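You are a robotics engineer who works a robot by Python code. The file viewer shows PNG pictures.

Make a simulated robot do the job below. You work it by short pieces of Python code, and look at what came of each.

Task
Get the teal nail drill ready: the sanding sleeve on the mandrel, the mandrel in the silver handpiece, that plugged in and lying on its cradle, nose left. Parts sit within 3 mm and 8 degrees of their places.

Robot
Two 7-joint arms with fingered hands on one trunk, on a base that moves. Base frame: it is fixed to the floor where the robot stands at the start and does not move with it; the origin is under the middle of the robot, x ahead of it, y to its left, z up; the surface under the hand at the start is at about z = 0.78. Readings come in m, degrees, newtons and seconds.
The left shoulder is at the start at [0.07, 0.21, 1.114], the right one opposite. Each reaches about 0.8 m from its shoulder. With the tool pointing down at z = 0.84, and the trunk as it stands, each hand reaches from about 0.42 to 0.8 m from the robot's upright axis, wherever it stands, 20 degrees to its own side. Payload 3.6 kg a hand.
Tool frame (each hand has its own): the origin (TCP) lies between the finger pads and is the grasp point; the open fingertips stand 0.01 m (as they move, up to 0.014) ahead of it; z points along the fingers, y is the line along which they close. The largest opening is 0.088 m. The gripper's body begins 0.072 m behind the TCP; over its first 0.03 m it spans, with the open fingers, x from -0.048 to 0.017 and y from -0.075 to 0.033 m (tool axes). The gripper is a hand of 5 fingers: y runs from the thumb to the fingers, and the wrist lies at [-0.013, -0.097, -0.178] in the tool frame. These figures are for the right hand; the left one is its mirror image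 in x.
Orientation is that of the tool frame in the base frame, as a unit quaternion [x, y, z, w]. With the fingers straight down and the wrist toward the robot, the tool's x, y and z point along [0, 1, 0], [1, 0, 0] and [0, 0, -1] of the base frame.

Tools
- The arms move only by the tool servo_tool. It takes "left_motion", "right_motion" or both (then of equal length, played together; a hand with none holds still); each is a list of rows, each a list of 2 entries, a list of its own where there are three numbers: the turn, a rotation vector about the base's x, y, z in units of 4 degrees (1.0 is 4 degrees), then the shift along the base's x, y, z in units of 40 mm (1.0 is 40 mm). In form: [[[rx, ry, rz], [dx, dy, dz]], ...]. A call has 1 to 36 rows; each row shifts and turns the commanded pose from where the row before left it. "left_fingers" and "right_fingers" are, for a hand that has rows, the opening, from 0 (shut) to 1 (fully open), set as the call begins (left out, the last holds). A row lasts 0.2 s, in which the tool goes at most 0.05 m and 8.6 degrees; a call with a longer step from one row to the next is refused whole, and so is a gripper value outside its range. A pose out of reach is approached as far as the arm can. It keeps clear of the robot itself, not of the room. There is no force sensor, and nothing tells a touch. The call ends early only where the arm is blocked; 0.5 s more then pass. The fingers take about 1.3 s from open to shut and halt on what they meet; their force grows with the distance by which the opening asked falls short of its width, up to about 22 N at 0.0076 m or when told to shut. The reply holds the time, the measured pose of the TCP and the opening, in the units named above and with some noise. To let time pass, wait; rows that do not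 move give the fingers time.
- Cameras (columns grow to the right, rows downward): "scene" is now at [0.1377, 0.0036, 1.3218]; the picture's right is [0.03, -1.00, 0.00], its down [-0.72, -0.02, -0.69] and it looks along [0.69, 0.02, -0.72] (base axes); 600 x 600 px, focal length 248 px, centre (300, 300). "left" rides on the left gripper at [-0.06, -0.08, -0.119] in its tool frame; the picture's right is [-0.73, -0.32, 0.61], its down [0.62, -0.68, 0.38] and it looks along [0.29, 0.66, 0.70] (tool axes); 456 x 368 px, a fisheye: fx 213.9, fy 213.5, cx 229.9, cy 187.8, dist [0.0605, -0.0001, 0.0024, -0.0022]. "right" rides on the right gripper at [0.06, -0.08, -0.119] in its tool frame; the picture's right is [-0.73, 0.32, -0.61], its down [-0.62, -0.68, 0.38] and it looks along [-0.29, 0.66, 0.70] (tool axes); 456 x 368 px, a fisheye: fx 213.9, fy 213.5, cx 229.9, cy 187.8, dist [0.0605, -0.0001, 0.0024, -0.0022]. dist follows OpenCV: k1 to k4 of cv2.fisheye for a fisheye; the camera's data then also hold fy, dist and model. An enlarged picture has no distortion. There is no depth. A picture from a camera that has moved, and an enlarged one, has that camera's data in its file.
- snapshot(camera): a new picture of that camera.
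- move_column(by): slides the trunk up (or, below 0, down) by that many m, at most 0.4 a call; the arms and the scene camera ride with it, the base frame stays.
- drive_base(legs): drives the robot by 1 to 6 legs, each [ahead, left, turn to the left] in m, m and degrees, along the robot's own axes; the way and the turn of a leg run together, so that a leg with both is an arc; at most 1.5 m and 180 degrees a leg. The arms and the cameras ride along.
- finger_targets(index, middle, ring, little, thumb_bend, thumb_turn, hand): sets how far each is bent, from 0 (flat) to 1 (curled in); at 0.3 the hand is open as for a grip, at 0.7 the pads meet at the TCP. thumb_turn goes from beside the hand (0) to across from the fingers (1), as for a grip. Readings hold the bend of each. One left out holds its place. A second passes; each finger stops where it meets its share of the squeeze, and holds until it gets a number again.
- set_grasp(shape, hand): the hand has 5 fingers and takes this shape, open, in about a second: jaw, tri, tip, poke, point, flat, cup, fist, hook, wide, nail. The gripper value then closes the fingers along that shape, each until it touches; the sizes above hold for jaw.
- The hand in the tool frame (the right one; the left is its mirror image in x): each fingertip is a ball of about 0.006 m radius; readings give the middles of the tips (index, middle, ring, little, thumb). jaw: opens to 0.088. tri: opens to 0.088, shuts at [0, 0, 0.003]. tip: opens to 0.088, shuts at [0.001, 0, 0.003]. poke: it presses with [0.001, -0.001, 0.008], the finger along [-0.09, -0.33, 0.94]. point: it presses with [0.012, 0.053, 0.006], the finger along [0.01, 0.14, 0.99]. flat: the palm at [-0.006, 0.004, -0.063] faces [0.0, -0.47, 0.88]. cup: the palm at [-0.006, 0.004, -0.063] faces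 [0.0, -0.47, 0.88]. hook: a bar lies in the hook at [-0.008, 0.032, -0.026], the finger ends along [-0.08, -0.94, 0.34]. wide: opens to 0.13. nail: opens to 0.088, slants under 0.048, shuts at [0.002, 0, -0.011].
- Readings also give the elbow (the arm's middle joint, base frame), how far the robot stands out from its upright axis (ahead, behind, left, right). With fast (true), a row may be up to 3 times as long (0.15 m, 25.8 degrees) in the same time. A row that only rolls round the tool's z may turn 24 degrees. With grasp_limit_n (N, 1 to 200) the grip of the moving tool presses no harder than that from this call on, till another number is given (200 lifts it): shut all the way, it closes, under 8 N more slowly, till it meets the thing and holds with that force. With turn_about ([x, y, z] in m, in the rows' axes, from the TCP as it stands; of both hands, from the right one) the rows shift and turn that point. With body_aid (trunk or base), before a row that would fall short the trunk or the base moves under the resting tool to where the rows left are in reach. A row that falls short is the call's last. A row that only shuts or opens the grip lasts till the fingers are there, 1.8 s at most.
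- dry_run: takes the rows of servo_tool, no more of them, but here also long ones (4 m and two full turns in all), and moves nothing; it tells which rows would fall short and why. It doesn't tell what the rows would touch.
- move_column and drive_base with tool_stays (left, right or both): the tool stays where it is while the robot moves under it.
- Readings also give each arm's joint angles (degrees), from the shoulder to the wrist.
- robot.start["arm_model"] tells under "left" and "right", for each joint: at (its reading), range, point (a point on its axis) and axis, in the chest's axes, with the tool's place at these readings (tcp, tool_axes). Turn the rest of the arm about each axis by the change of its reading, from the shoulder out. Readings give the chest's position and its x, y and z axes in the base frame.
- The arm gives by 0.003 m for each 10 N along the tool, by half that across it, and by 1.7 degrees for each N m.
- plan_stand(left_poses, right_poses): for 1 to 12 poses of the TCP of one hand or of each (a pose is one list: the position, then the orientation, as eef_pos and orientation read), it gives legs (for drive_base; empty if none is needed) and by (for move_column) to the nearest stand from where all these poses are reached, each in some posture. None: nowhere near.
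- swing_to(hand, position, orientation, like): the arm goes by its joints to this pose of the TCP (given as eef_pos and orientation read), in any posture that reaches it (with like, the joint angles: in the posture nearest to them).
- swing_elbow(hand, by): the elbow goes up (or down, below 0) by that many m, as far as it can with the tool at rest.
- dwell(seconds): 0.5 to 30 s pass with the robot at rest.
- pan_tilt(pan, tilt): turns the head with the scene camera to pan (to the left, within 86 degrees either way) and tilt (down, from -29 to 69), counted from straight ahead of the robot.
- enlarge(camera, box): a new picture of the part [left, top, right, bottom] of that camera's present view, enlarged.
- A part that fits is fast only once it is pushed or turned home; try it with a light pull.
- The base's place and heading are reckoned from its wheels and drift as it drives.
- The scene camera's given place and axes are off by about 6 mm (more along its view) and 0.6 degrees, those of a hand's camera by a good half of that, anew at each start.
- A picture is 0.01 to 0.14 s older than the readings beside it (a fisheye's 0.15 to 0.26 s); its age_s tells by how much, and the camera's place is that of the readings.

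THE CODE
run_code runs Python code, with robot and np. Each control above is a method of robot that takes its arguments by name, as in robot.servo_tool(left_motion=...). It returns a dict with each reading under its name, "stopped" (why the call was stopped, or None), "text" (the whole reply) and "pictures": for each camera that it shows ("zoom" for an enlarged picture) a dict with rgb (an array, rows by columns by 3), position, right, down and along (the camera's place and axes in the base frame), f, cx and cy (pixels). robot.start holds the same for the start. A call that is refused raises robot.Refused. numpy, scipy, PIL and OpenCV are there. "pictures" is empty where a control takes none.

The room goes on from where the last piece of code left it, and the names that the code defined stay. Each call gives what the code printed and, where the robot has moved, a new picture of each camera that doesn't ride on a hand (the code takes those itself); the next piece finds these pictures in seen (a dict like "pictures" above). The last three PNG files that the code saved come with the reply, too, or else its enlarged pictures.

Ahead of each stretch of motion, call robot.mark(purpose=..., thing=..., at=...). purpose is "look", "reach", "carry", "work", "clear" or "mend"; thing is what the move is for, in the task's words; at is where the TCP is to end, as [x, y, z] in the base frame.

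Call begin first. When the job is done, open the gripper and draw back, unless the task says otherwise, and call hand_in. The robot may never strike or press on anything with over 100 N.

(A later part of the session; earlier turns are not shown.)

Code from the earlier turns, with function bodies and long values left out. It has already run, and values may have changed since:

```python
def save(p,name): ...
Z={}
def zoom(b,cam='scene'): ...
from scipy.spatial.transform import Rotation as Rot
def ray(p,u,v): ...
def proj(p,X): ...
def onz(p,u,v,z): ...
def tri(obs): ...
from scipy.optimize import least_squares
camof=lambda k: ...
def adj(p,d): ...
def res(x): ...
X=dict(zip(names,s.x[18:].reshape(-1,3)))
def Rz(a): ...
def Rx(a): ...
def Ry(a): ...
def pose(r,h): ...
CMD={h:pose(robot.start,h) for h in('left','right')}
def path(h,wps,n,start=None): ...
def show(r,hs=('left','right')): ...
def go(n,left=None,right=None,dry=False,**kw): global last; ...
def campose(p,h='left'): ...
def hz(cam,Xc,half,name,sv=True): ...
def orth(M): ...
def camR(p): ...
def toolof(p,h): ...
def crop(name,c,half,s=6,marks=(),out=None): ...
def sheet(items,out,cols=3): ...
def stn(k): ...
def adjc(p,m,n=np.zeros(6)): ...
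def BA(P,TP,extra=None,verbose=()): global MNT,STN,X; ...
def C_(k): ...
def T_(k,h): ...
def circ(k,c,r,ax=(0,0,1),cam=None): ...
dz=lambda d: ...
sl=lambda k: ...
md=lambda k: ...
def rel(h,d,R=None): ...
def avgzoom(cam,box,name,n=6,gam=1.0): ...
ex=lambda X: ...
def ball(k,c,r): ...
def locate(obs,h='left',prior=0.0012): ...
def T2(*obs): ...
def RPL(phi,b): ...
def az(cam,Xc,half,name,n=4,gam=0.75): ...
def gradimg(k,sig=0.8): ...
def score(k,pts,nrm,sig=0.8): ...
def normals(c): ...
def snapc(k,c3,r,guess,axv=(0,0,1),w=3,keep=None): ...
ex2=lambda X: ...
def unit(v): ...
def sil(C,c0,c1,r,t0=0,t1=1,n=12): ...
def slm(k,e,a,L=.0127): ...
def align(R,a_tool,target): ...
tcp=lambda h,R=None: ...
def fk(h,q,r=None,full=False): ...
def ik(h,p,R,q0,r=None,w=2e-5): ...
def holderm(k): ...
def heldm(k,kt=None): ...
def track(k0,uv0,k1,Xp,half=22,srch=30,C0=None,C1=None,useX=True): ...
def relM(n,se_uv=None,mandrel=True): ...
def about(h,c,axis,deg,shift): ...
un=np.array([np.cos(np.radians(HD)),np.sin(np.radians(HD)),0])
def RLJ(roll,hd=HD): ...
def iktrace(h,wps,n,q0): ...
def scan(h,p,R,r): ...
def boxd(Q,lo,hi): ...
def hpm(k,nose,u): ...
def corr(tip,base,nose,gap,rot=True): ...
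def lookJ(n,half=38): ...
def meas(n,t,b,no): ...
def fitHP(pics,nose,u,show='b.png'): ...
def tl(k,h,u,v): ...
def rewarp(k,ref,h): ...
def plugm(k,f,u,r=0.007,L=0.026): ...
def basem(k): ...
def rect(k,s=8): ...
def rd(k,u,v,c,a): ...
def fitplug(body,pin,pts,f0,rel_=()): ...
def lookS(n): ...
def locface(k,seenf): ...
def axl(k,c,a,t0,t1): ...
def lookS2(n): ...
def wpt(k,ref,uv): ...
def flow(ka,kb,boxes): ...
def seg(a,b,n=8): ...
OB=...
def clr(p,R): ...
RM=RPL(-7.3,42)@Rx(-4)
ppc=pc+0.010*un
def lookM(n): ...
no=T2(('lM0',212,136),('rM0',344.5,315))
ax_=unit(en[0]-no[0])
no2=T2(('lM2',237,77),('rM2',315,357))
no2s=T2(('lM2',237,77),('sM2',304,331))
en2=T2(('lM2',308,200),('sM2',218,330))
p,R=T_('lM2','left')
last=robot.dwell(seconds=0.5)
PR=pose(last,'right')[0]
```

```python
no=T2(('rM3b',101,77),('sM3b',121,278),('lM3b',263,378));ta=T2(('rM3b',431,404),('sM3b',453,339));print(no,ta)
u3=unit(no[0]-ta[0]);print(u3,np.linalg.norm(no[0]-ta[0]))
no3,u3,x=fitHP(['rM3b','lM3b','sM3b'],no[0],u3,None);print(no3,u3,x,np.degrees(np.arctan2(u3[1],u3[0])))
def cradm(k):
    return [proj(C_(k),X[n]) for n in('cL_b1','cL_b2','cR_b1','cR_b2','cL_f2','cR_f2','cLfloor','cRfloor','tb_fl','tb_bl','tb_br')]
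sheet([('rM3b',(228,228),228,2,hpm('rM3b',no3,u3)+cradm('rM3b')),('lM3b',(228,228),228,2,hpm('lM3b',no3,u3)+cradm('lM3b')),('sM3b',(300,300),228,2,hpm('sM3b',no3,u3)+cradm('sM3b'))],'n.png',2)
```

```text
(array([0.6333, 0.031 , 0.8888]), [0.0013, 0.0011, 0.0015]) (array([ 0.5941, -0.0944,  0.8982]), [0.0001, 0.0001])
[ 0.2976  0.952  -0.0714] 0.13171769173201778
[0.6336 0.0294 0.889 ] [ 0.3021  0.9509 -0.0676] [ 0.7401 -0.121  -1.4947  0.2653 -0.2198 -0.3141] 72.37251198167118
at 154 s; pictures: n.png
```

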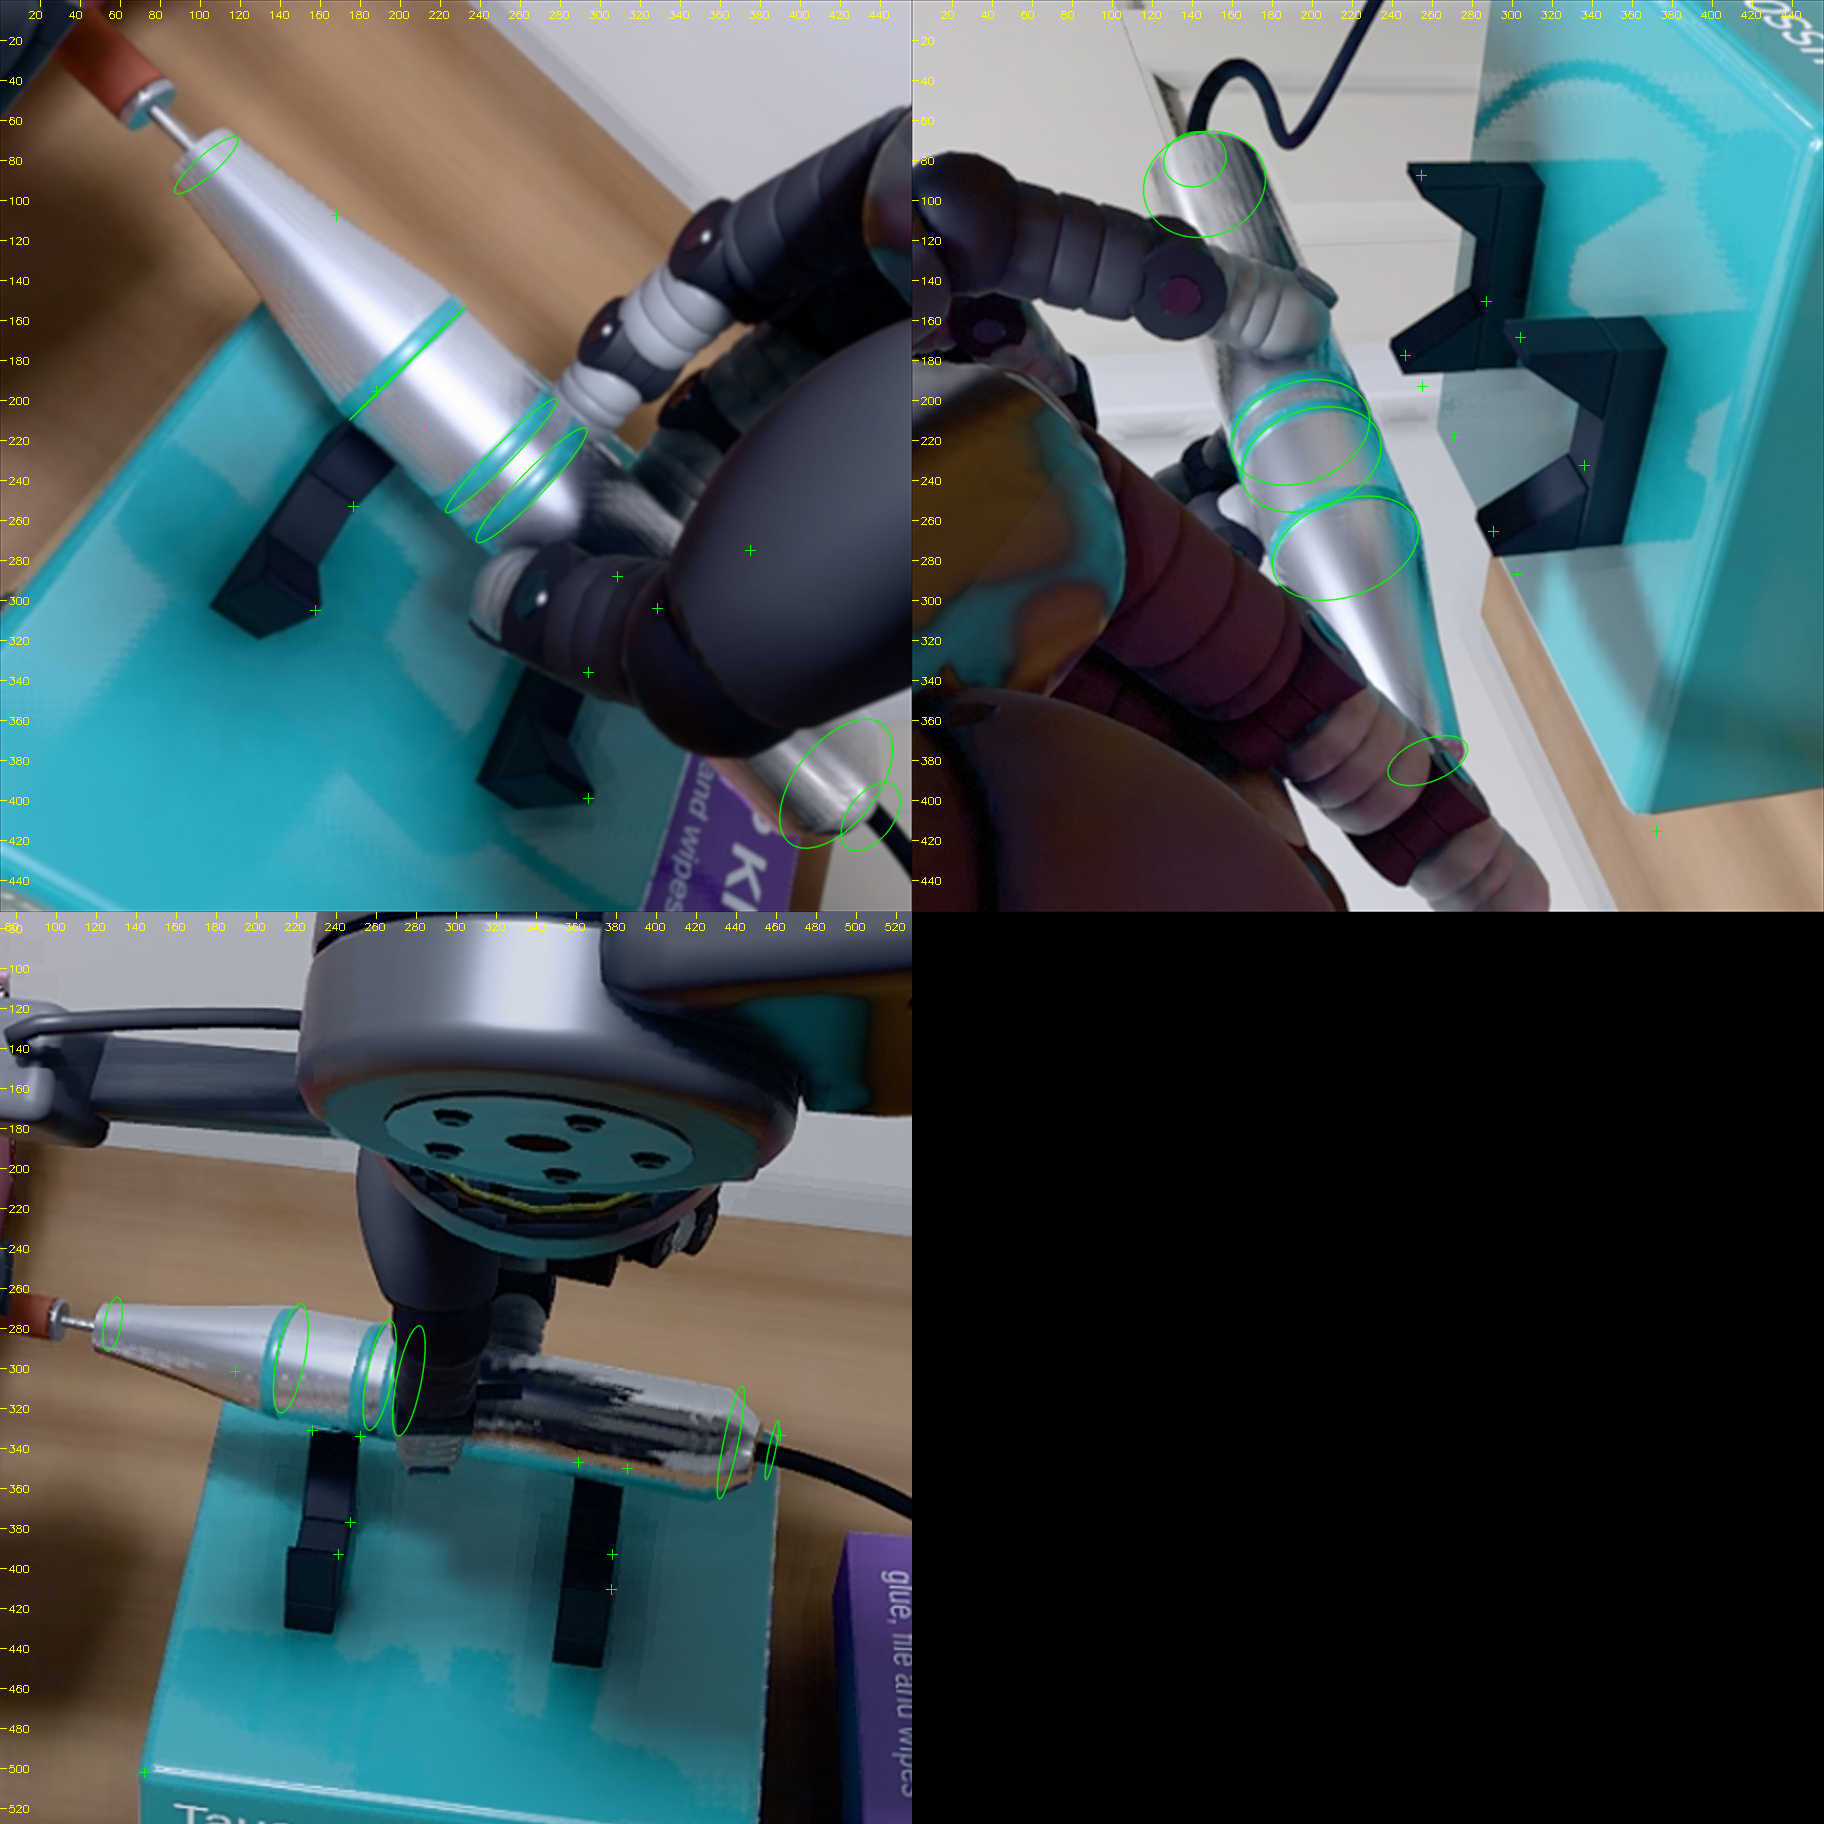

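```python
CO=[]
def add(k,blk,lst):
    for nm,uv in lst:CO.append((k,blk,nm,uv))
# name: (front/back/floor position, side L/R face, level)
add('lM3b',1,[(('F','R','H'),(297,161)),(('F','L','H'),(303,178)),(('B','R','H'),(283,258)),(('B','L','H'),(289,277)),(('f','L','V'),(347,209)),(('b','L','V'),(337,244)),(('F','L','0'),(377,176)),(('B','L','0'),(353,271))])
add('lM3b',-1,[(('F','R','H'),(248,81)),(('F','L','H'),(255,96)),(('B','R','H'),(240,172)),(('B','L','H'),(246,186)),(('f','L','V'),(289,124)),(('b','L','V'),(284,155)),(('F','L','0'),(316,94))])
add('rM3b',1,[(('F','L','0'),(105,302)),(('F','R','0'),(130,319)),(('F','L','H'),(135,283)),(('F','R','H'),(160,303)),(('b','L','V'),(153,231)),(('b','R','V'),(176,250))])
add('rM3b',-1,[(('F','L','0'),(239,390)),(('F','R','0'),(260,404)),(('F','R','H'),(296,399)),(('F','L','H'),(274,384))])
add('sM3b',1,[(('F','L','0'),(214,429)),(('F','R','0'),(238,432)),(('F','L','H'),(215,389)),(('F','R','H'),(241,392)),(('b','L','V'),(225,374)),(('b','R','V'),(247,377))])
add('sM3b',-1,[(('F','L','0'),(348,446)),(('F','R','0'),(372,449)),(('F','L','H'),(353,407)),(('F','R','H'),(378,410))])
ks3=['lM3b','rM3b','sM3b']
def cpt(x,blk,nm):
    th=np.radians(x[2]);a=np.array([np.cos(th),np.sin(th),0]);f=np.array([a[1],-a[0],0])
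    return np.array([x[0]/1e3,x[1]/1e3,0])+a*(blk*x[3]/2+(1 if nm[1]=='L' else -1)*x[4]/2)/1e3+f*dict(F=-x[5],B=x[5],f=-x[6],b=x[6])[nm[0]]/1e3+[0,0,{'0':x[7],'V':x[8],'H':x[9]}[nm[2]]/1e3]
def res(x):
    Cs={k:adjc(Z[k],MNT[Z[k]['cam']],np.r_[x[10+3*i:13+3*i]/1e3,0,0,0]) for i,k in enumerate(ks3)}
    return np.r_[np.concatenate([proj(Cs[k],cpt(x,b,nm))-uv for k,b,nm,uv in CO]),x[10:]/np.r_[2,2,2,1,1,1,1,1,1]]
s=least_squares(res,np.r_[610.4,-40.7,82.5,54,10,17.5,6,839.5,849.7,863.5,np.zeros(9)],loss='soft_l1');xc=s.x
print(xc.round(2));print(s.fun.round(0))
for i,k in enumerate(ks3):STN[stn(k)]=np.r_[xc[10+3*i:13+3*i]/1e3,0,0,0]
no=T2(('rM3b',101,77),('sM3b',121,278),('lM3b',263,378));ta=T2(('rM3b',431,404),('sM3b',453,339));print(no,ta)
u3=unit(no[0]-ta[0]);no3,u3,x=fitHP(ks3,no[0]+0.0005*u3,u3,None);print(no3,u3,x,np.degrees(np.arctan2(u3[1],u3[0])))
sheet([('rM3b',(228,228),228,2,hpm('rM3b',no3,u3)),('lM3b',(228,228),228,2,hpm('lM3b',no3,u3)),('sM3b',(300,300),228,2,hpm('sM3b',no3,u3))],'o.png',2)
```

```text
[609.43 -40.59  82.25  53.56   9.5   17.42   6.2  844.15 851.94 865.92  -0.34   4.03   0.48  -0.44  -0.36  -0.64   0.56  -0.11   0.46]
[-1.  1.  3.  1. -2.  0.  1. -0. -2.  1.  1. -0. -0. -1.  1. -0. -1.  1. -0. -2. -2. -0. -1. -0.  1.  0.  2.  1.  1. -1. -0. -2.  0. -2. -4.  2. -2.
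  1.  3.  2.  3.  0. -1. -1. -0. -1.  1.  0.  0. -0.  0. -1.  0. -1.  1.  1. -1.  1. -1. -1. -0. -1.  0. -0.  0. -0.  0.  1. -0.  1. -0.  2.  0. -0.
 -0. -1.  1. -0.  0.]
(array([0.635 , 0.0311, 0.8876]), [0.0009, 0.0012, 0.0005]) (array([ 0.5936, -0.0941,  0.8989]), [0.0007, 0.0007])
[0.6336 0.0309 0.889 ] [ 0.31    0.9479 -0.0734] [-1.2983 -1.3814 -1.2296 -0.1793 -0.6914  0.6366] 71.88840853450972
at 154 s; pictures: o.png
```

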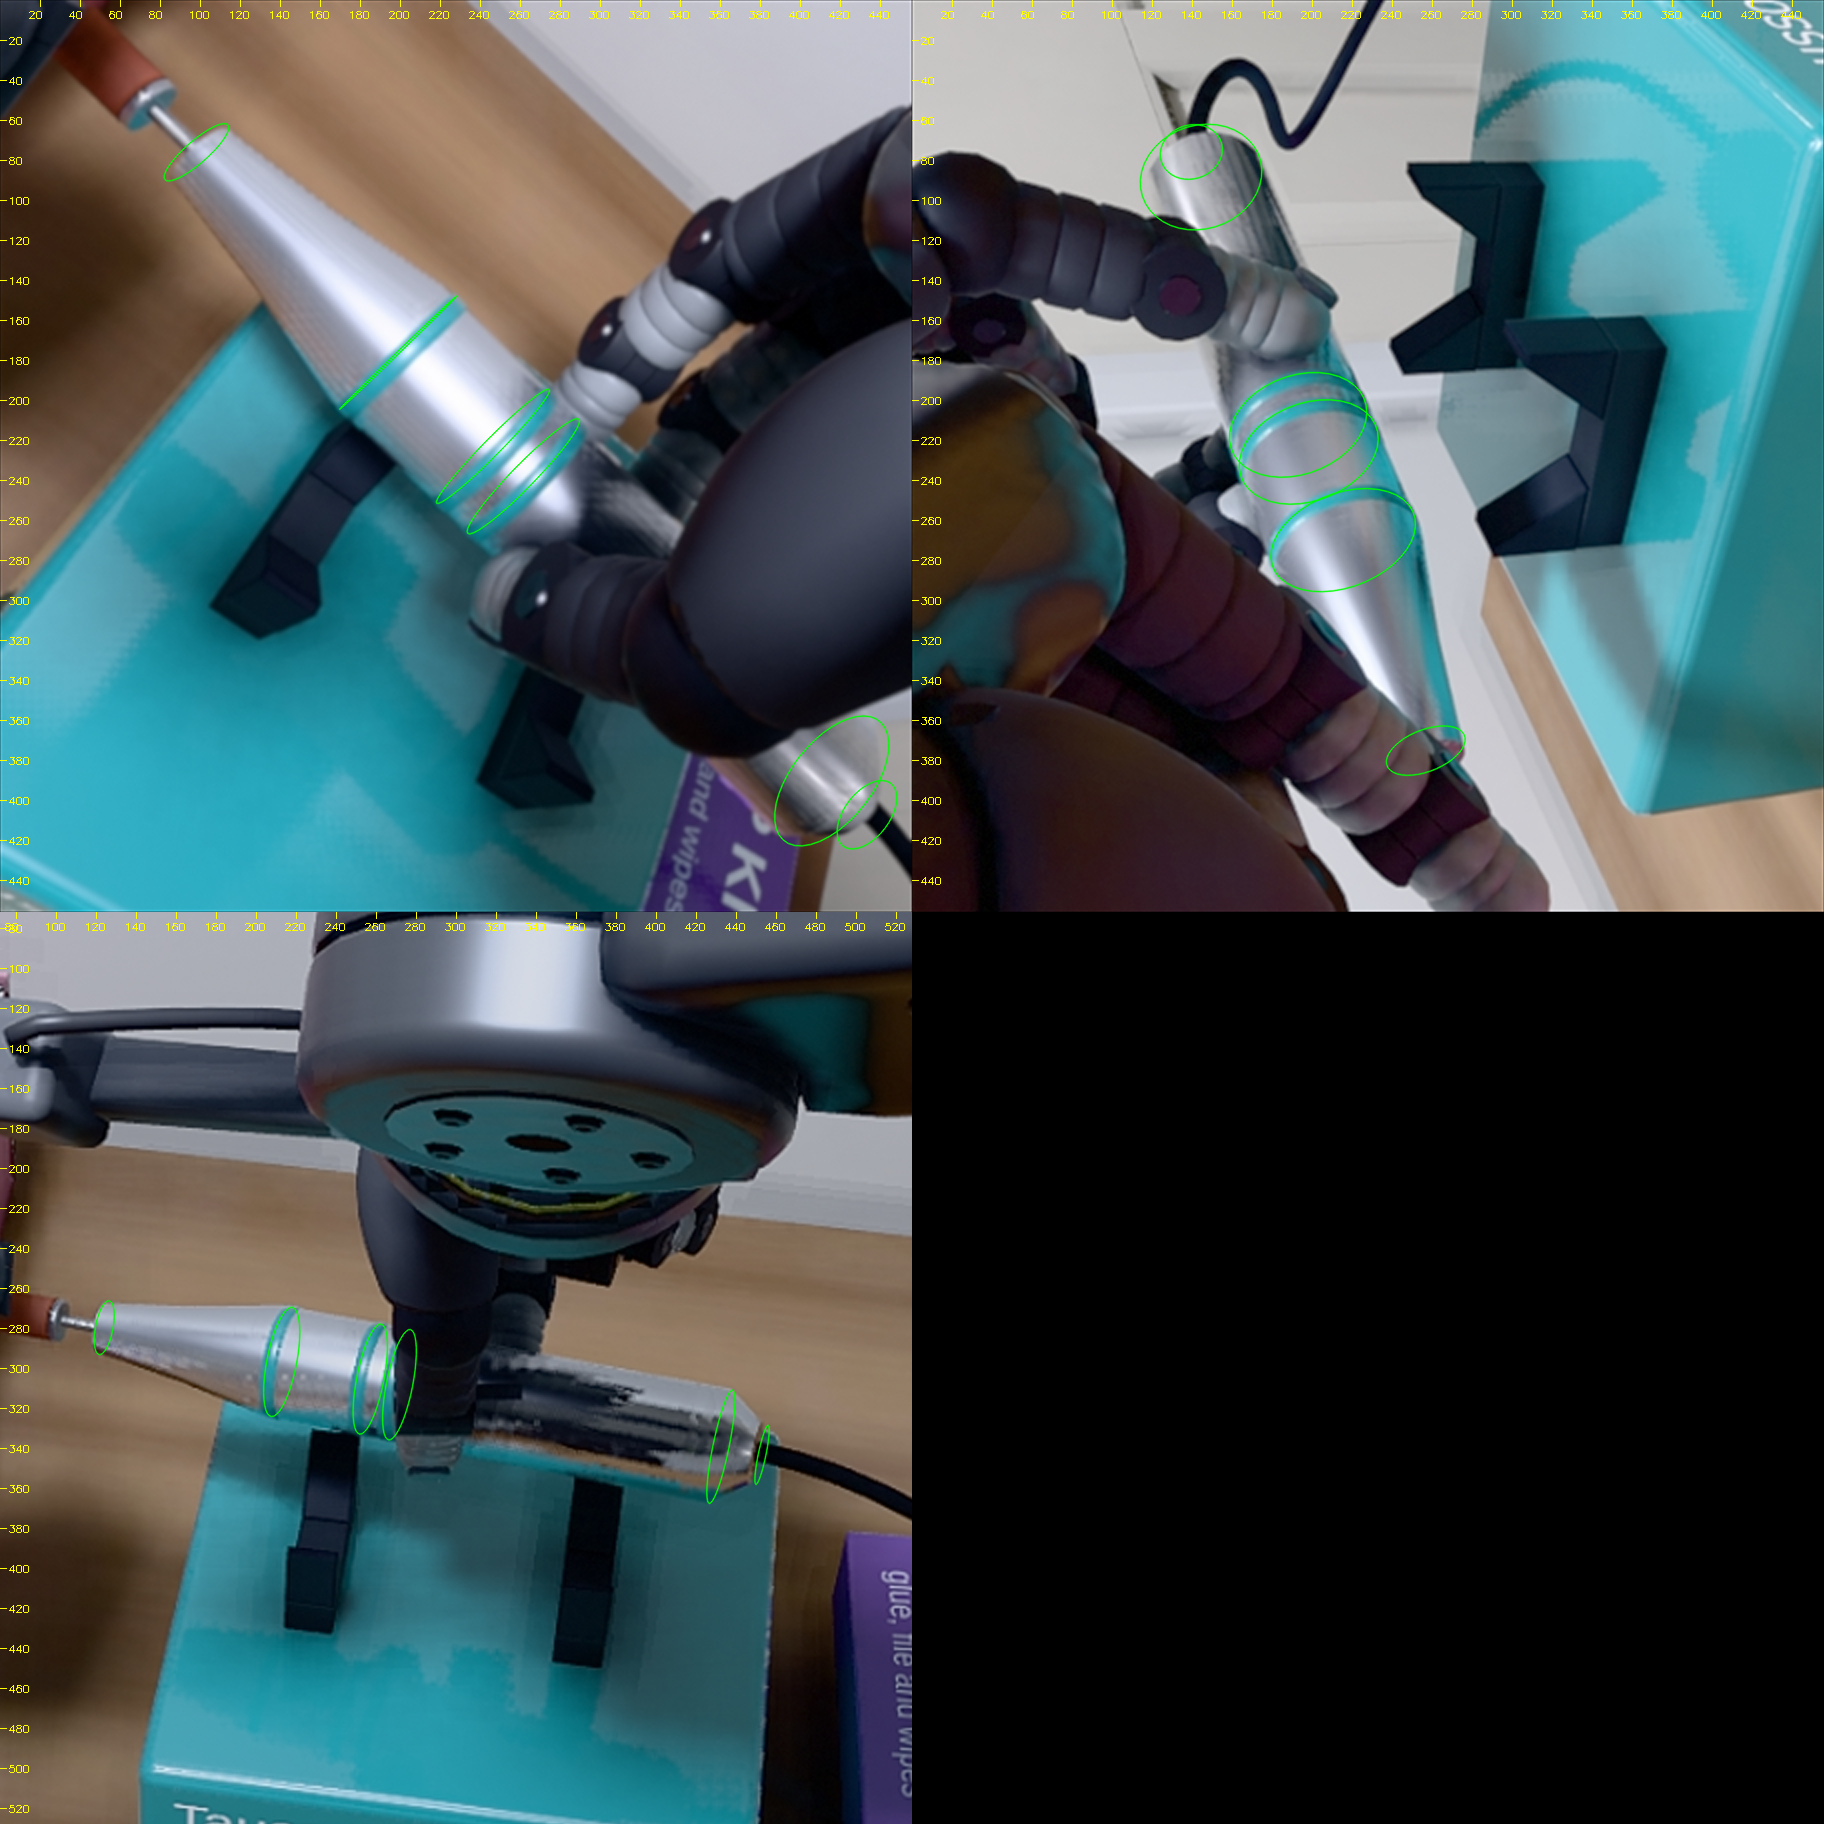

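```python
th=np.radians(xc[2]);ac=np.array([np.cos(th),np.sin(th),0]);fc=np.array([ac[1],-ac[0],0])
CC=np.array([xc[0]/1e3,xc[1]/1e3,xc[8]/1e3+0.01075]);print(CC)
pr,Rr=T_('rM3b','right');u3m=unit(u3+unit(no[0]-ta[0]));no3m=(no3+no[0])/2
Q=Rot.from_rotvec(unit(np.cross(u3m,ac))*np.arccos(u3m@ac)).as_matrix();print(np.degrees(Rot.from_matrix(Q).as_rotvec()))
gpt=no3m-0.074*u3m;print('grip point',gpt,'tcp',pr)
tcp_new=CC+[0,0,0.002]+Q@(pr-gpt)
pR=CMD['right'][0]+(tcp_new-pr);RRn=Q@CMD['right'][1];print(tcp_new,pR)
wr=[(CMD['right'][0]+(pR-CMD['right'][0])*[0.9,0.9,0.4],Q@CMD['right'][1]),(pR,RRn)]
RM2=RPL(-7.75,42)@Rx(-1)
pl=ppc+[-0.003,0.001,-0.0288]-0.001*RM[:,0]
wl=[(CMD['left'][0]+[0,0.005,-0.008],RM2),(pl,RM2)]
OB['rcam']=(seg(tcp_new+Q@Rr@[0.06,-0.08,-0.119],tcp_new+Q@Rr@[0.02,-0.07,-0.135],4),0.022);OB['hp']=(seg(CC+0.074*ac,CC-0.058*ac,14),0.011)
print(clr(pl+[0,0.003,0],RM2),clr(pl-0.02*ac,RM2))
r=go(8,left=wl,right=wr,dry=True)
if 'every row' in r['text']:
    robot.mark(purpose='carry',thing='handpiece (onto the cradle)',at=list(tcp_new))
    go(8,left=wl,right=wr)
    last=robot.dwell(seconds=0.5);print(last['right_fingertips'])
    def lookC(n):
        az('right',CC+0.02*ac,80,'rC%s'%n,n=3,gam=0.85);az('scene',CC+0.01*ac,45,'sC%s'%n,n=3);az('left',CC+0.03*ac,60,'lC%s'%n,n=3,gam=0.65)
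        sheet([('rC%s'%n,(228,228),228,2),('lC%s'%n,(228,228),228,2),('sC%s'%n,(300,300),228,2)],'C%s.png'%n,2)
    lookC(0)
```

```text
[ 0.6094 -0.0406  0.8627]
[ 4.5401 -0.6175 10.4336]
grip point [ 0.6113 -0.0391  0.8942] tcp [ 0.6155 -0.0402  0.8944]
[ 0.6138 -0.0409  0.8649] [ 0.6087 -0.0414  0.8675]
{'lid': 22, 'rcam': 60, 'rwrist': 84, 'rhand': 67, 'hp': 18, 'base': 54, 'pink': 9} {'lid': 35, 'rcam': 45, 'rwrist': 67, 'rhand': 44, 'hp': 3, 'base': 36, 'pink': 17}
every row is in reach
left fingertips at the last pose, as now bent (base frame): [[0.621, 0.069, 0.863], [0.601, 0.084, 0.901], [0.607, 0.087, 0.915], [0.611, 0.087, 0.925], [0.625, 0.086, 0.863]]
right fingertips at the last pose, as now bent (base frame): [[0.624, -0.03, 0.864], [0.622, -0.047, 0.863], [0.608, -0.065, 0.92], [0.607, -0.075, 0.923], [0.594, -0.037, 0.865]]
t 155.6 stopped None
left [0.621  0.0783 0.8643] err mm [-0.8  0.2 -1.8] deg [ 0.13 -0.02  0.08] gap 0.0058 q [106.0, 30.5, -135.9, 89.1, 16.7, 8.1, 29.4]
right [ 0.6107 -0.0417  0.8678] err mm [ 2.  -0.3  0.3] deg [-0.11  0.09 -0.03] gap 0.0149 q [103.4, 20.4, -121.8, 89.2, 62.6, -46.9, 84.8]
[[0.0069, 0.0128, 0.0034], [-0.0091, 0.0109, 0.0027], [-0.0209, -0.0045, -0.0543], [-0.0316, -0.0058, -0.0592], [0.0004, -0.016, 0.0021]]
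at 156 s; pictures: scene, C0.png
```

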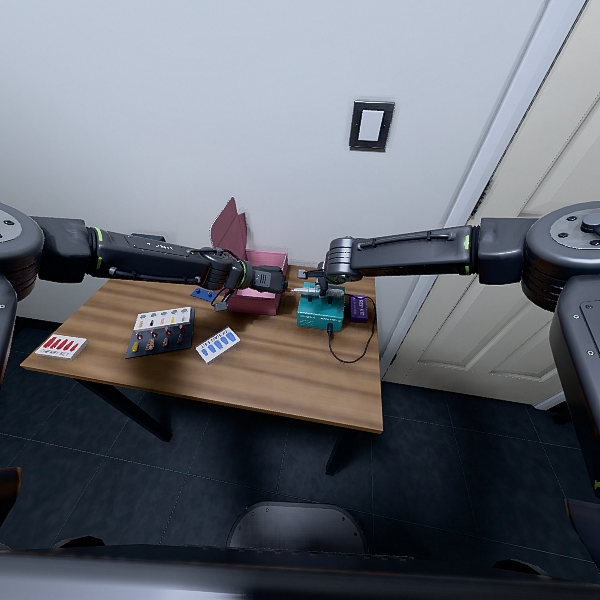

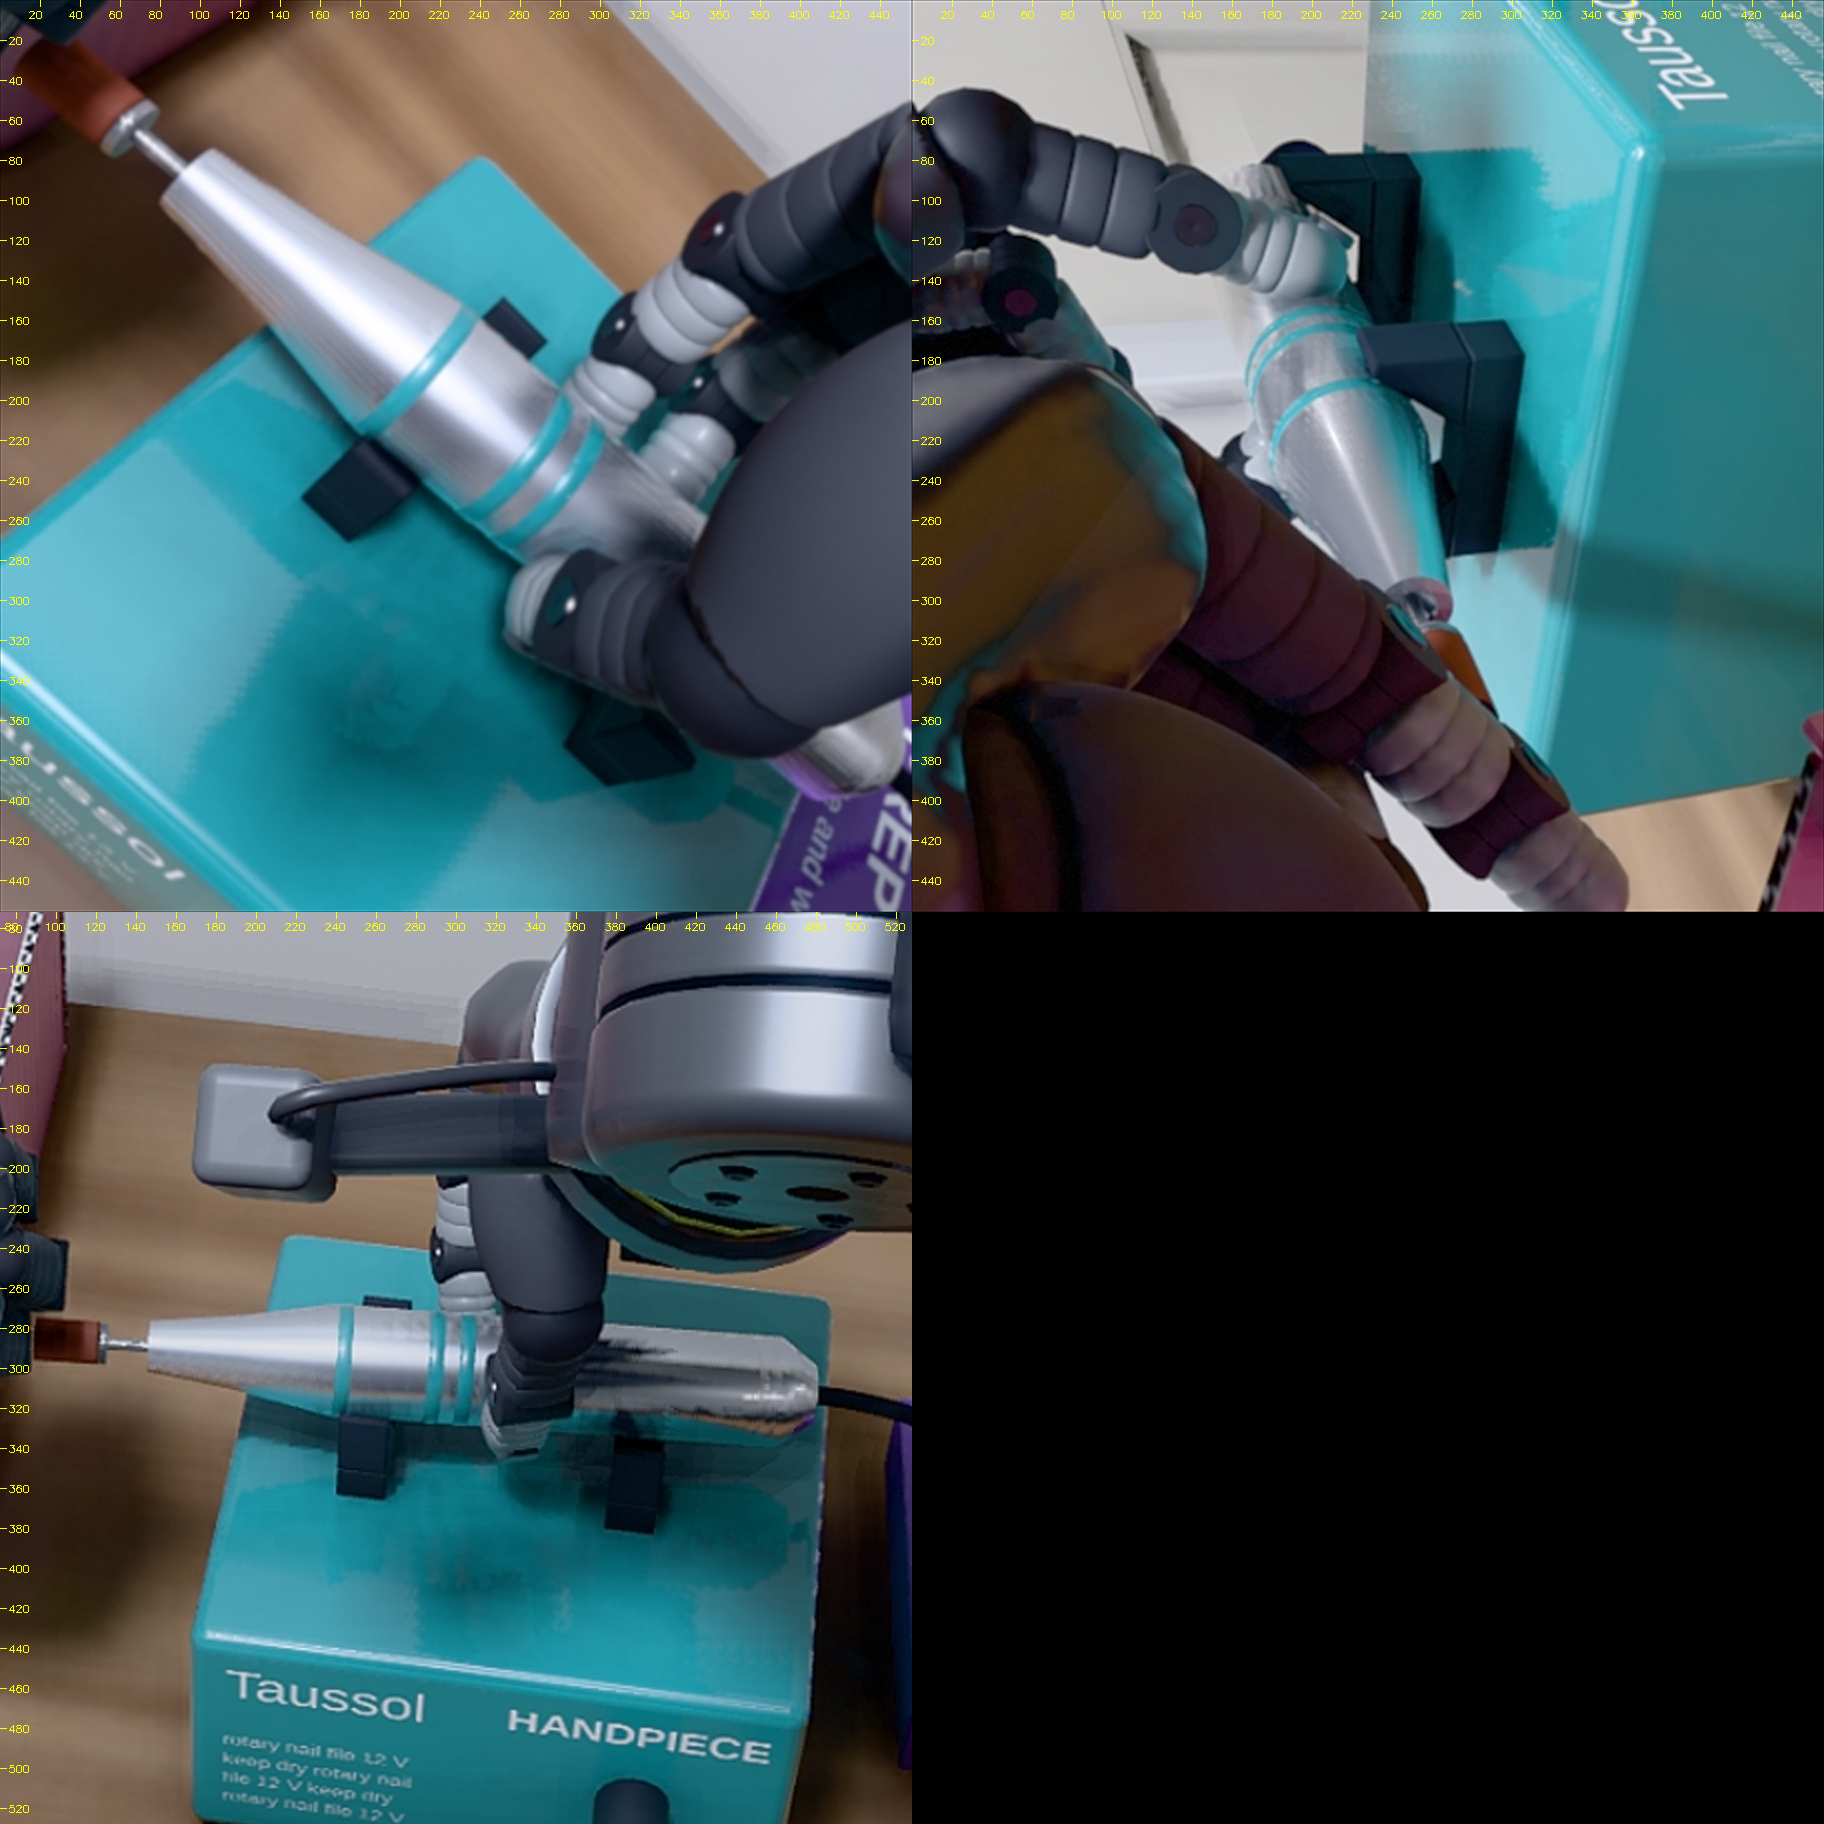

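```python
def locc(k,lst):
    STN.pop(stn(k),None);locate([(k,cpt(xc,b,nm),*uv,1.2) for b,nm,uv in lst],prior=0.002)
locc('rC0',[(1,'FL0',(151,248)),(1,'FR0',(175,270)),(1,'FLH',(184,220)),(1,'FRH',(210,241)),(1,'BLH',(252,148)),(1,'BRH',(273,171)),(-1,'FL0',(282,372)),(-1,'FR0',(305,393)),(-1,'FRH',(348,382))])
locc('lC0',[(1,'FRH',(222,167)),(1,'FLH',(230,183)),(1,'FL0',(306,178)),(1,'BL0',(298,273)),(1,'fLV',(267,208)),(-1,'FL0',(255,90))])
locc('sC0',[(1,'FL0',(241,362)),(1,'FR0',(265,365)),(1,'FLH',(242,323)),(1,'FRH',(268,325)),(1,'BLH',(254,264)),(1,'BRH',(278,267)),(-1,'FL0',(375,379)),(-1,'FR0',(399,382)),(-1,'FLH',(379,339)),(-1,'FRH',(404,342))])
no=T2(('rC0',93,88),('sC0',147,289),('lC0',253,301));print(no)
def inC(P):d=P-CC;return np.round([d@ac*1e3,d@fc*1e3,d[2]*1e3],1)
o,d=ray(C_('sC0'),481,313);ts=np.linspace(0.5,0.9,4000);Pt=o+ts[:,None]*d;print('nose',inC(no[0]))
n4,u4,x=fitHP(['rC0','lC0','sC0'],no[0],unit(ac-[0,0,0.02]),None);print(x)
print('nose',inC(n4),'at L',inC(n4-0.047*u4),'at R',inC(n4-0.1005*u4),'tail',inC(n4-0.132*u4))
sheet([('rC0',(228,228),228,2,hpm('rC0',n4,u4)),('lC0',(228,228),228,2,hpm('lC0',n4,u4)),('sC0',(300,300),228,2,hpm('sC0',n4,u4))],'o.png',2)
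```

```text
station [-1.6  0.5  1.9] res [ 1.5 -1.3  1.3 -0.7 -3.3  0.6 -3.1  4.2  1.6 -0.5  2.4 -1.3  0.8 -1.2  0.1 -1.1 -0.4  0.6]
station [0.6 3.2 0.9] res [-0.5 -2.2 -0.2 -0.1 -0.7 -0.6 -5.1  0.1  6.7  3.9 -0.7 -0.9]
station [0.2 0.1 0.3] res [-0.1 -0.6 -0.5 -0.6  0.6  0.1 -1.   1.   1.  -1.   0.4 -1.1 -0.4 -0.3 -0.5 -0.3  0.4  1.3  0.   1.4]
(array([0.6095, 0.0312, 0.8699]), [0.0002, 0.0003, 0.0002])
nose [71.2 -9.6  7.2]
[ 0.4166  0.0517 -0.9129 -2.1465  1.3932  2.0938]
nose [70.3 -9.2  7.2] at L [23.4 -7.4  9.2] at R [-30.1  -5.4  11.6] tail [-61.5  -4.3  13. ]
at 156 s; pictures: o.png
```

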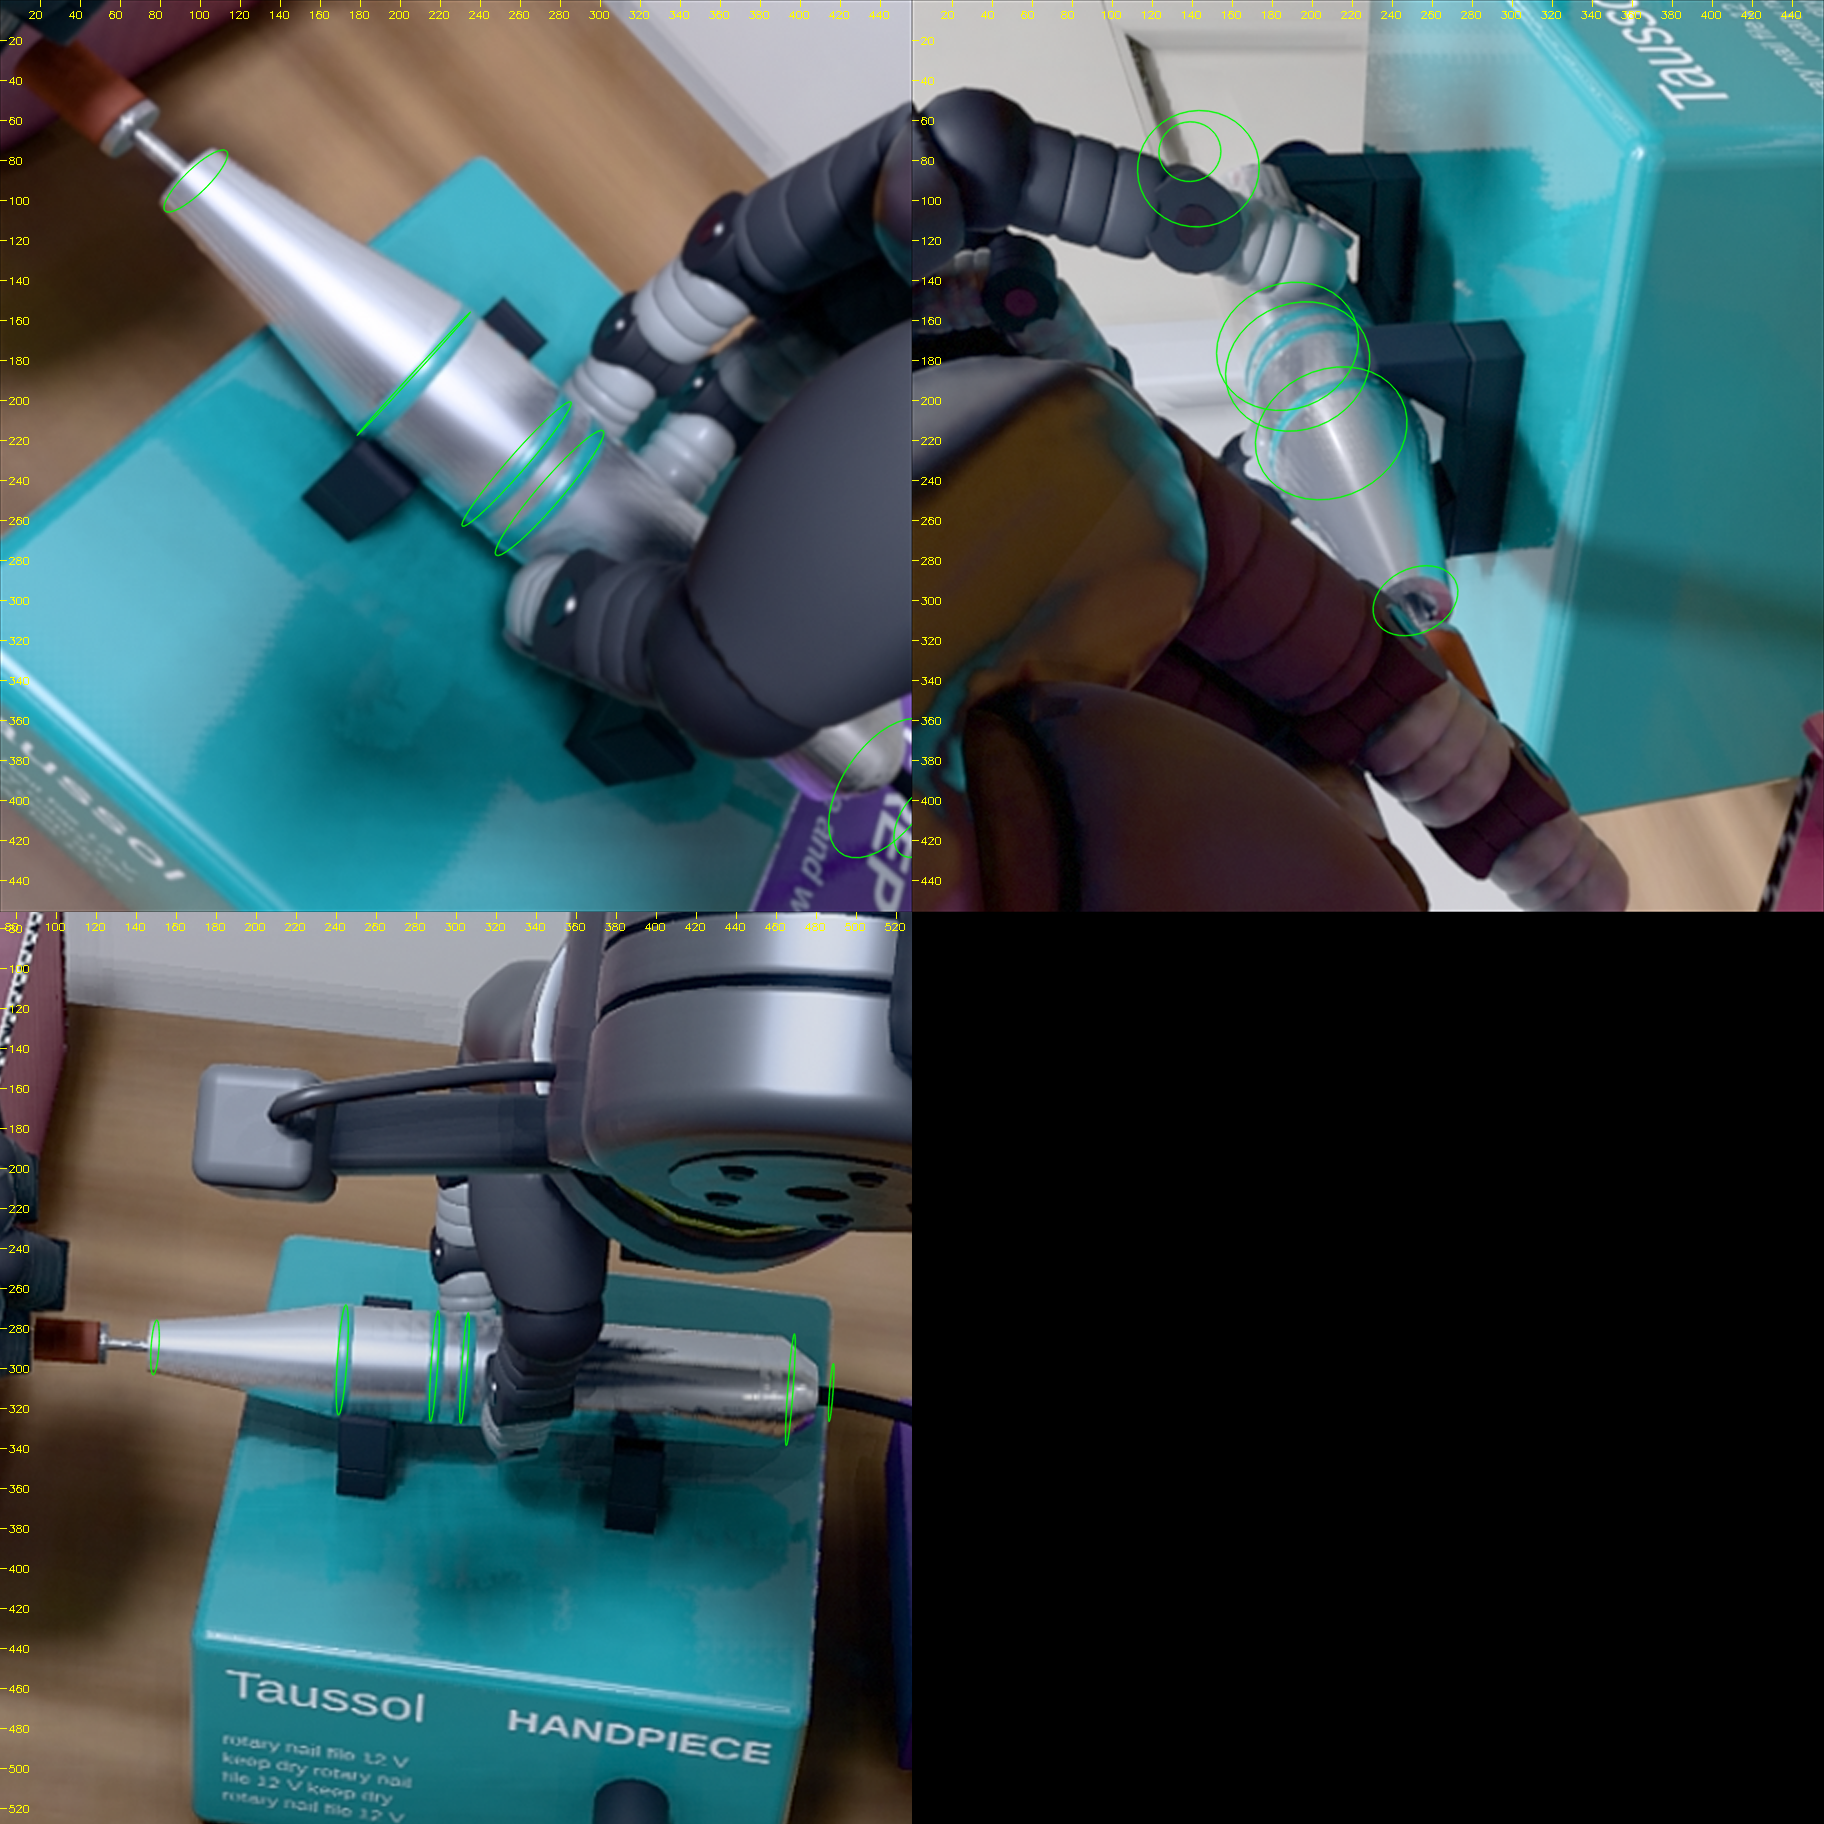

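```python
def fithp(sil_pts,ring_pts,pts,n0):
    def un_(x):return n0+x[:3]/1000,unit(ac+np.radians(x[3])*(-fc)+np.radians(x[4])*np.array([0,0,1.]))
    def res(x):
        n,a=un_(x);r=[(rd(k,u,v,n,a)-0.0108)*3e3 for k,u,v in sil_pts]
        for k,u,v,s_ in ring_pts:
            c=circ(k,n-s_*a,0.0109,a);c=np.vstack([np.linspace(c[i],c[i+1],8) for i in range(len(c)-1)]);r.append(np.linalg.norm(c-[u,v],axis=1).min()/1.5)
        for k,u,v,s_ in pts:r+=list((proj(C_(k),n-a*s_)-[u,v])/1.5)
        return np.array(r)
    s=least_squares(res,np.zeros(5),diff_step=None,x_scale=1.0,loss='soft_l1');n,a=un_(s.x);print(s.x.round(1),s.fun.round(1))
    print('nose',inC(n),'at L',inC(n-((n-CC)@ac-0.0268)*a),'at R',inC(n-((n-CC)@ac+0.0268)*a),'tail',inC(n-0.132*a));return n,a
n4,u4=fithp([('lC0',180,234),('lC0',167,192),('lC0',173,82),('rC0',238,153),('rC0',181,217),('rC0',286,200),('rC0',231,258),('rC0',400,388),('sC0',244,268),('sC0',243,323),('sC0',380,277),('sC0',455,284),('sC0',455,332)],
 [('lC0',214,190,0.0372),('lC0',188,206,0.0372),('lC0',190,165,0.0553),('lC0',188,157,0.0612)],[('rC0',93,88,0),('sC0',147,289,0),('lC0',253,301,0),('sC0',481,313,0.132)],no[0])
sheet([('rC0',(228,228),228,2,hpm('rC0',n4,u4)),('lC0',(228,228),228,2,hpm('lC0',n4,u4))],'p.png',2)
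```

```text
[-0.2  0.1 -0.2  6.5  0.9] [  0.2  -2.  -11.9   2.3   1.1  -1.5   1.7  -1.9   0.4  -0.2  -1.1  -4.4  -3.9   0.4   0.1   0.3   0.8  -0.2   0.4  -0.5   0.8   0.1  -0.1   0.1
  -2.5]
nose [71.3 -9.9  7. ] at L [27.1 -4.9  6.4] at R [-26.2   1.1   5.5] tail [-59.9   4.9   5. ]
at 156 s; pictures: p.png
```

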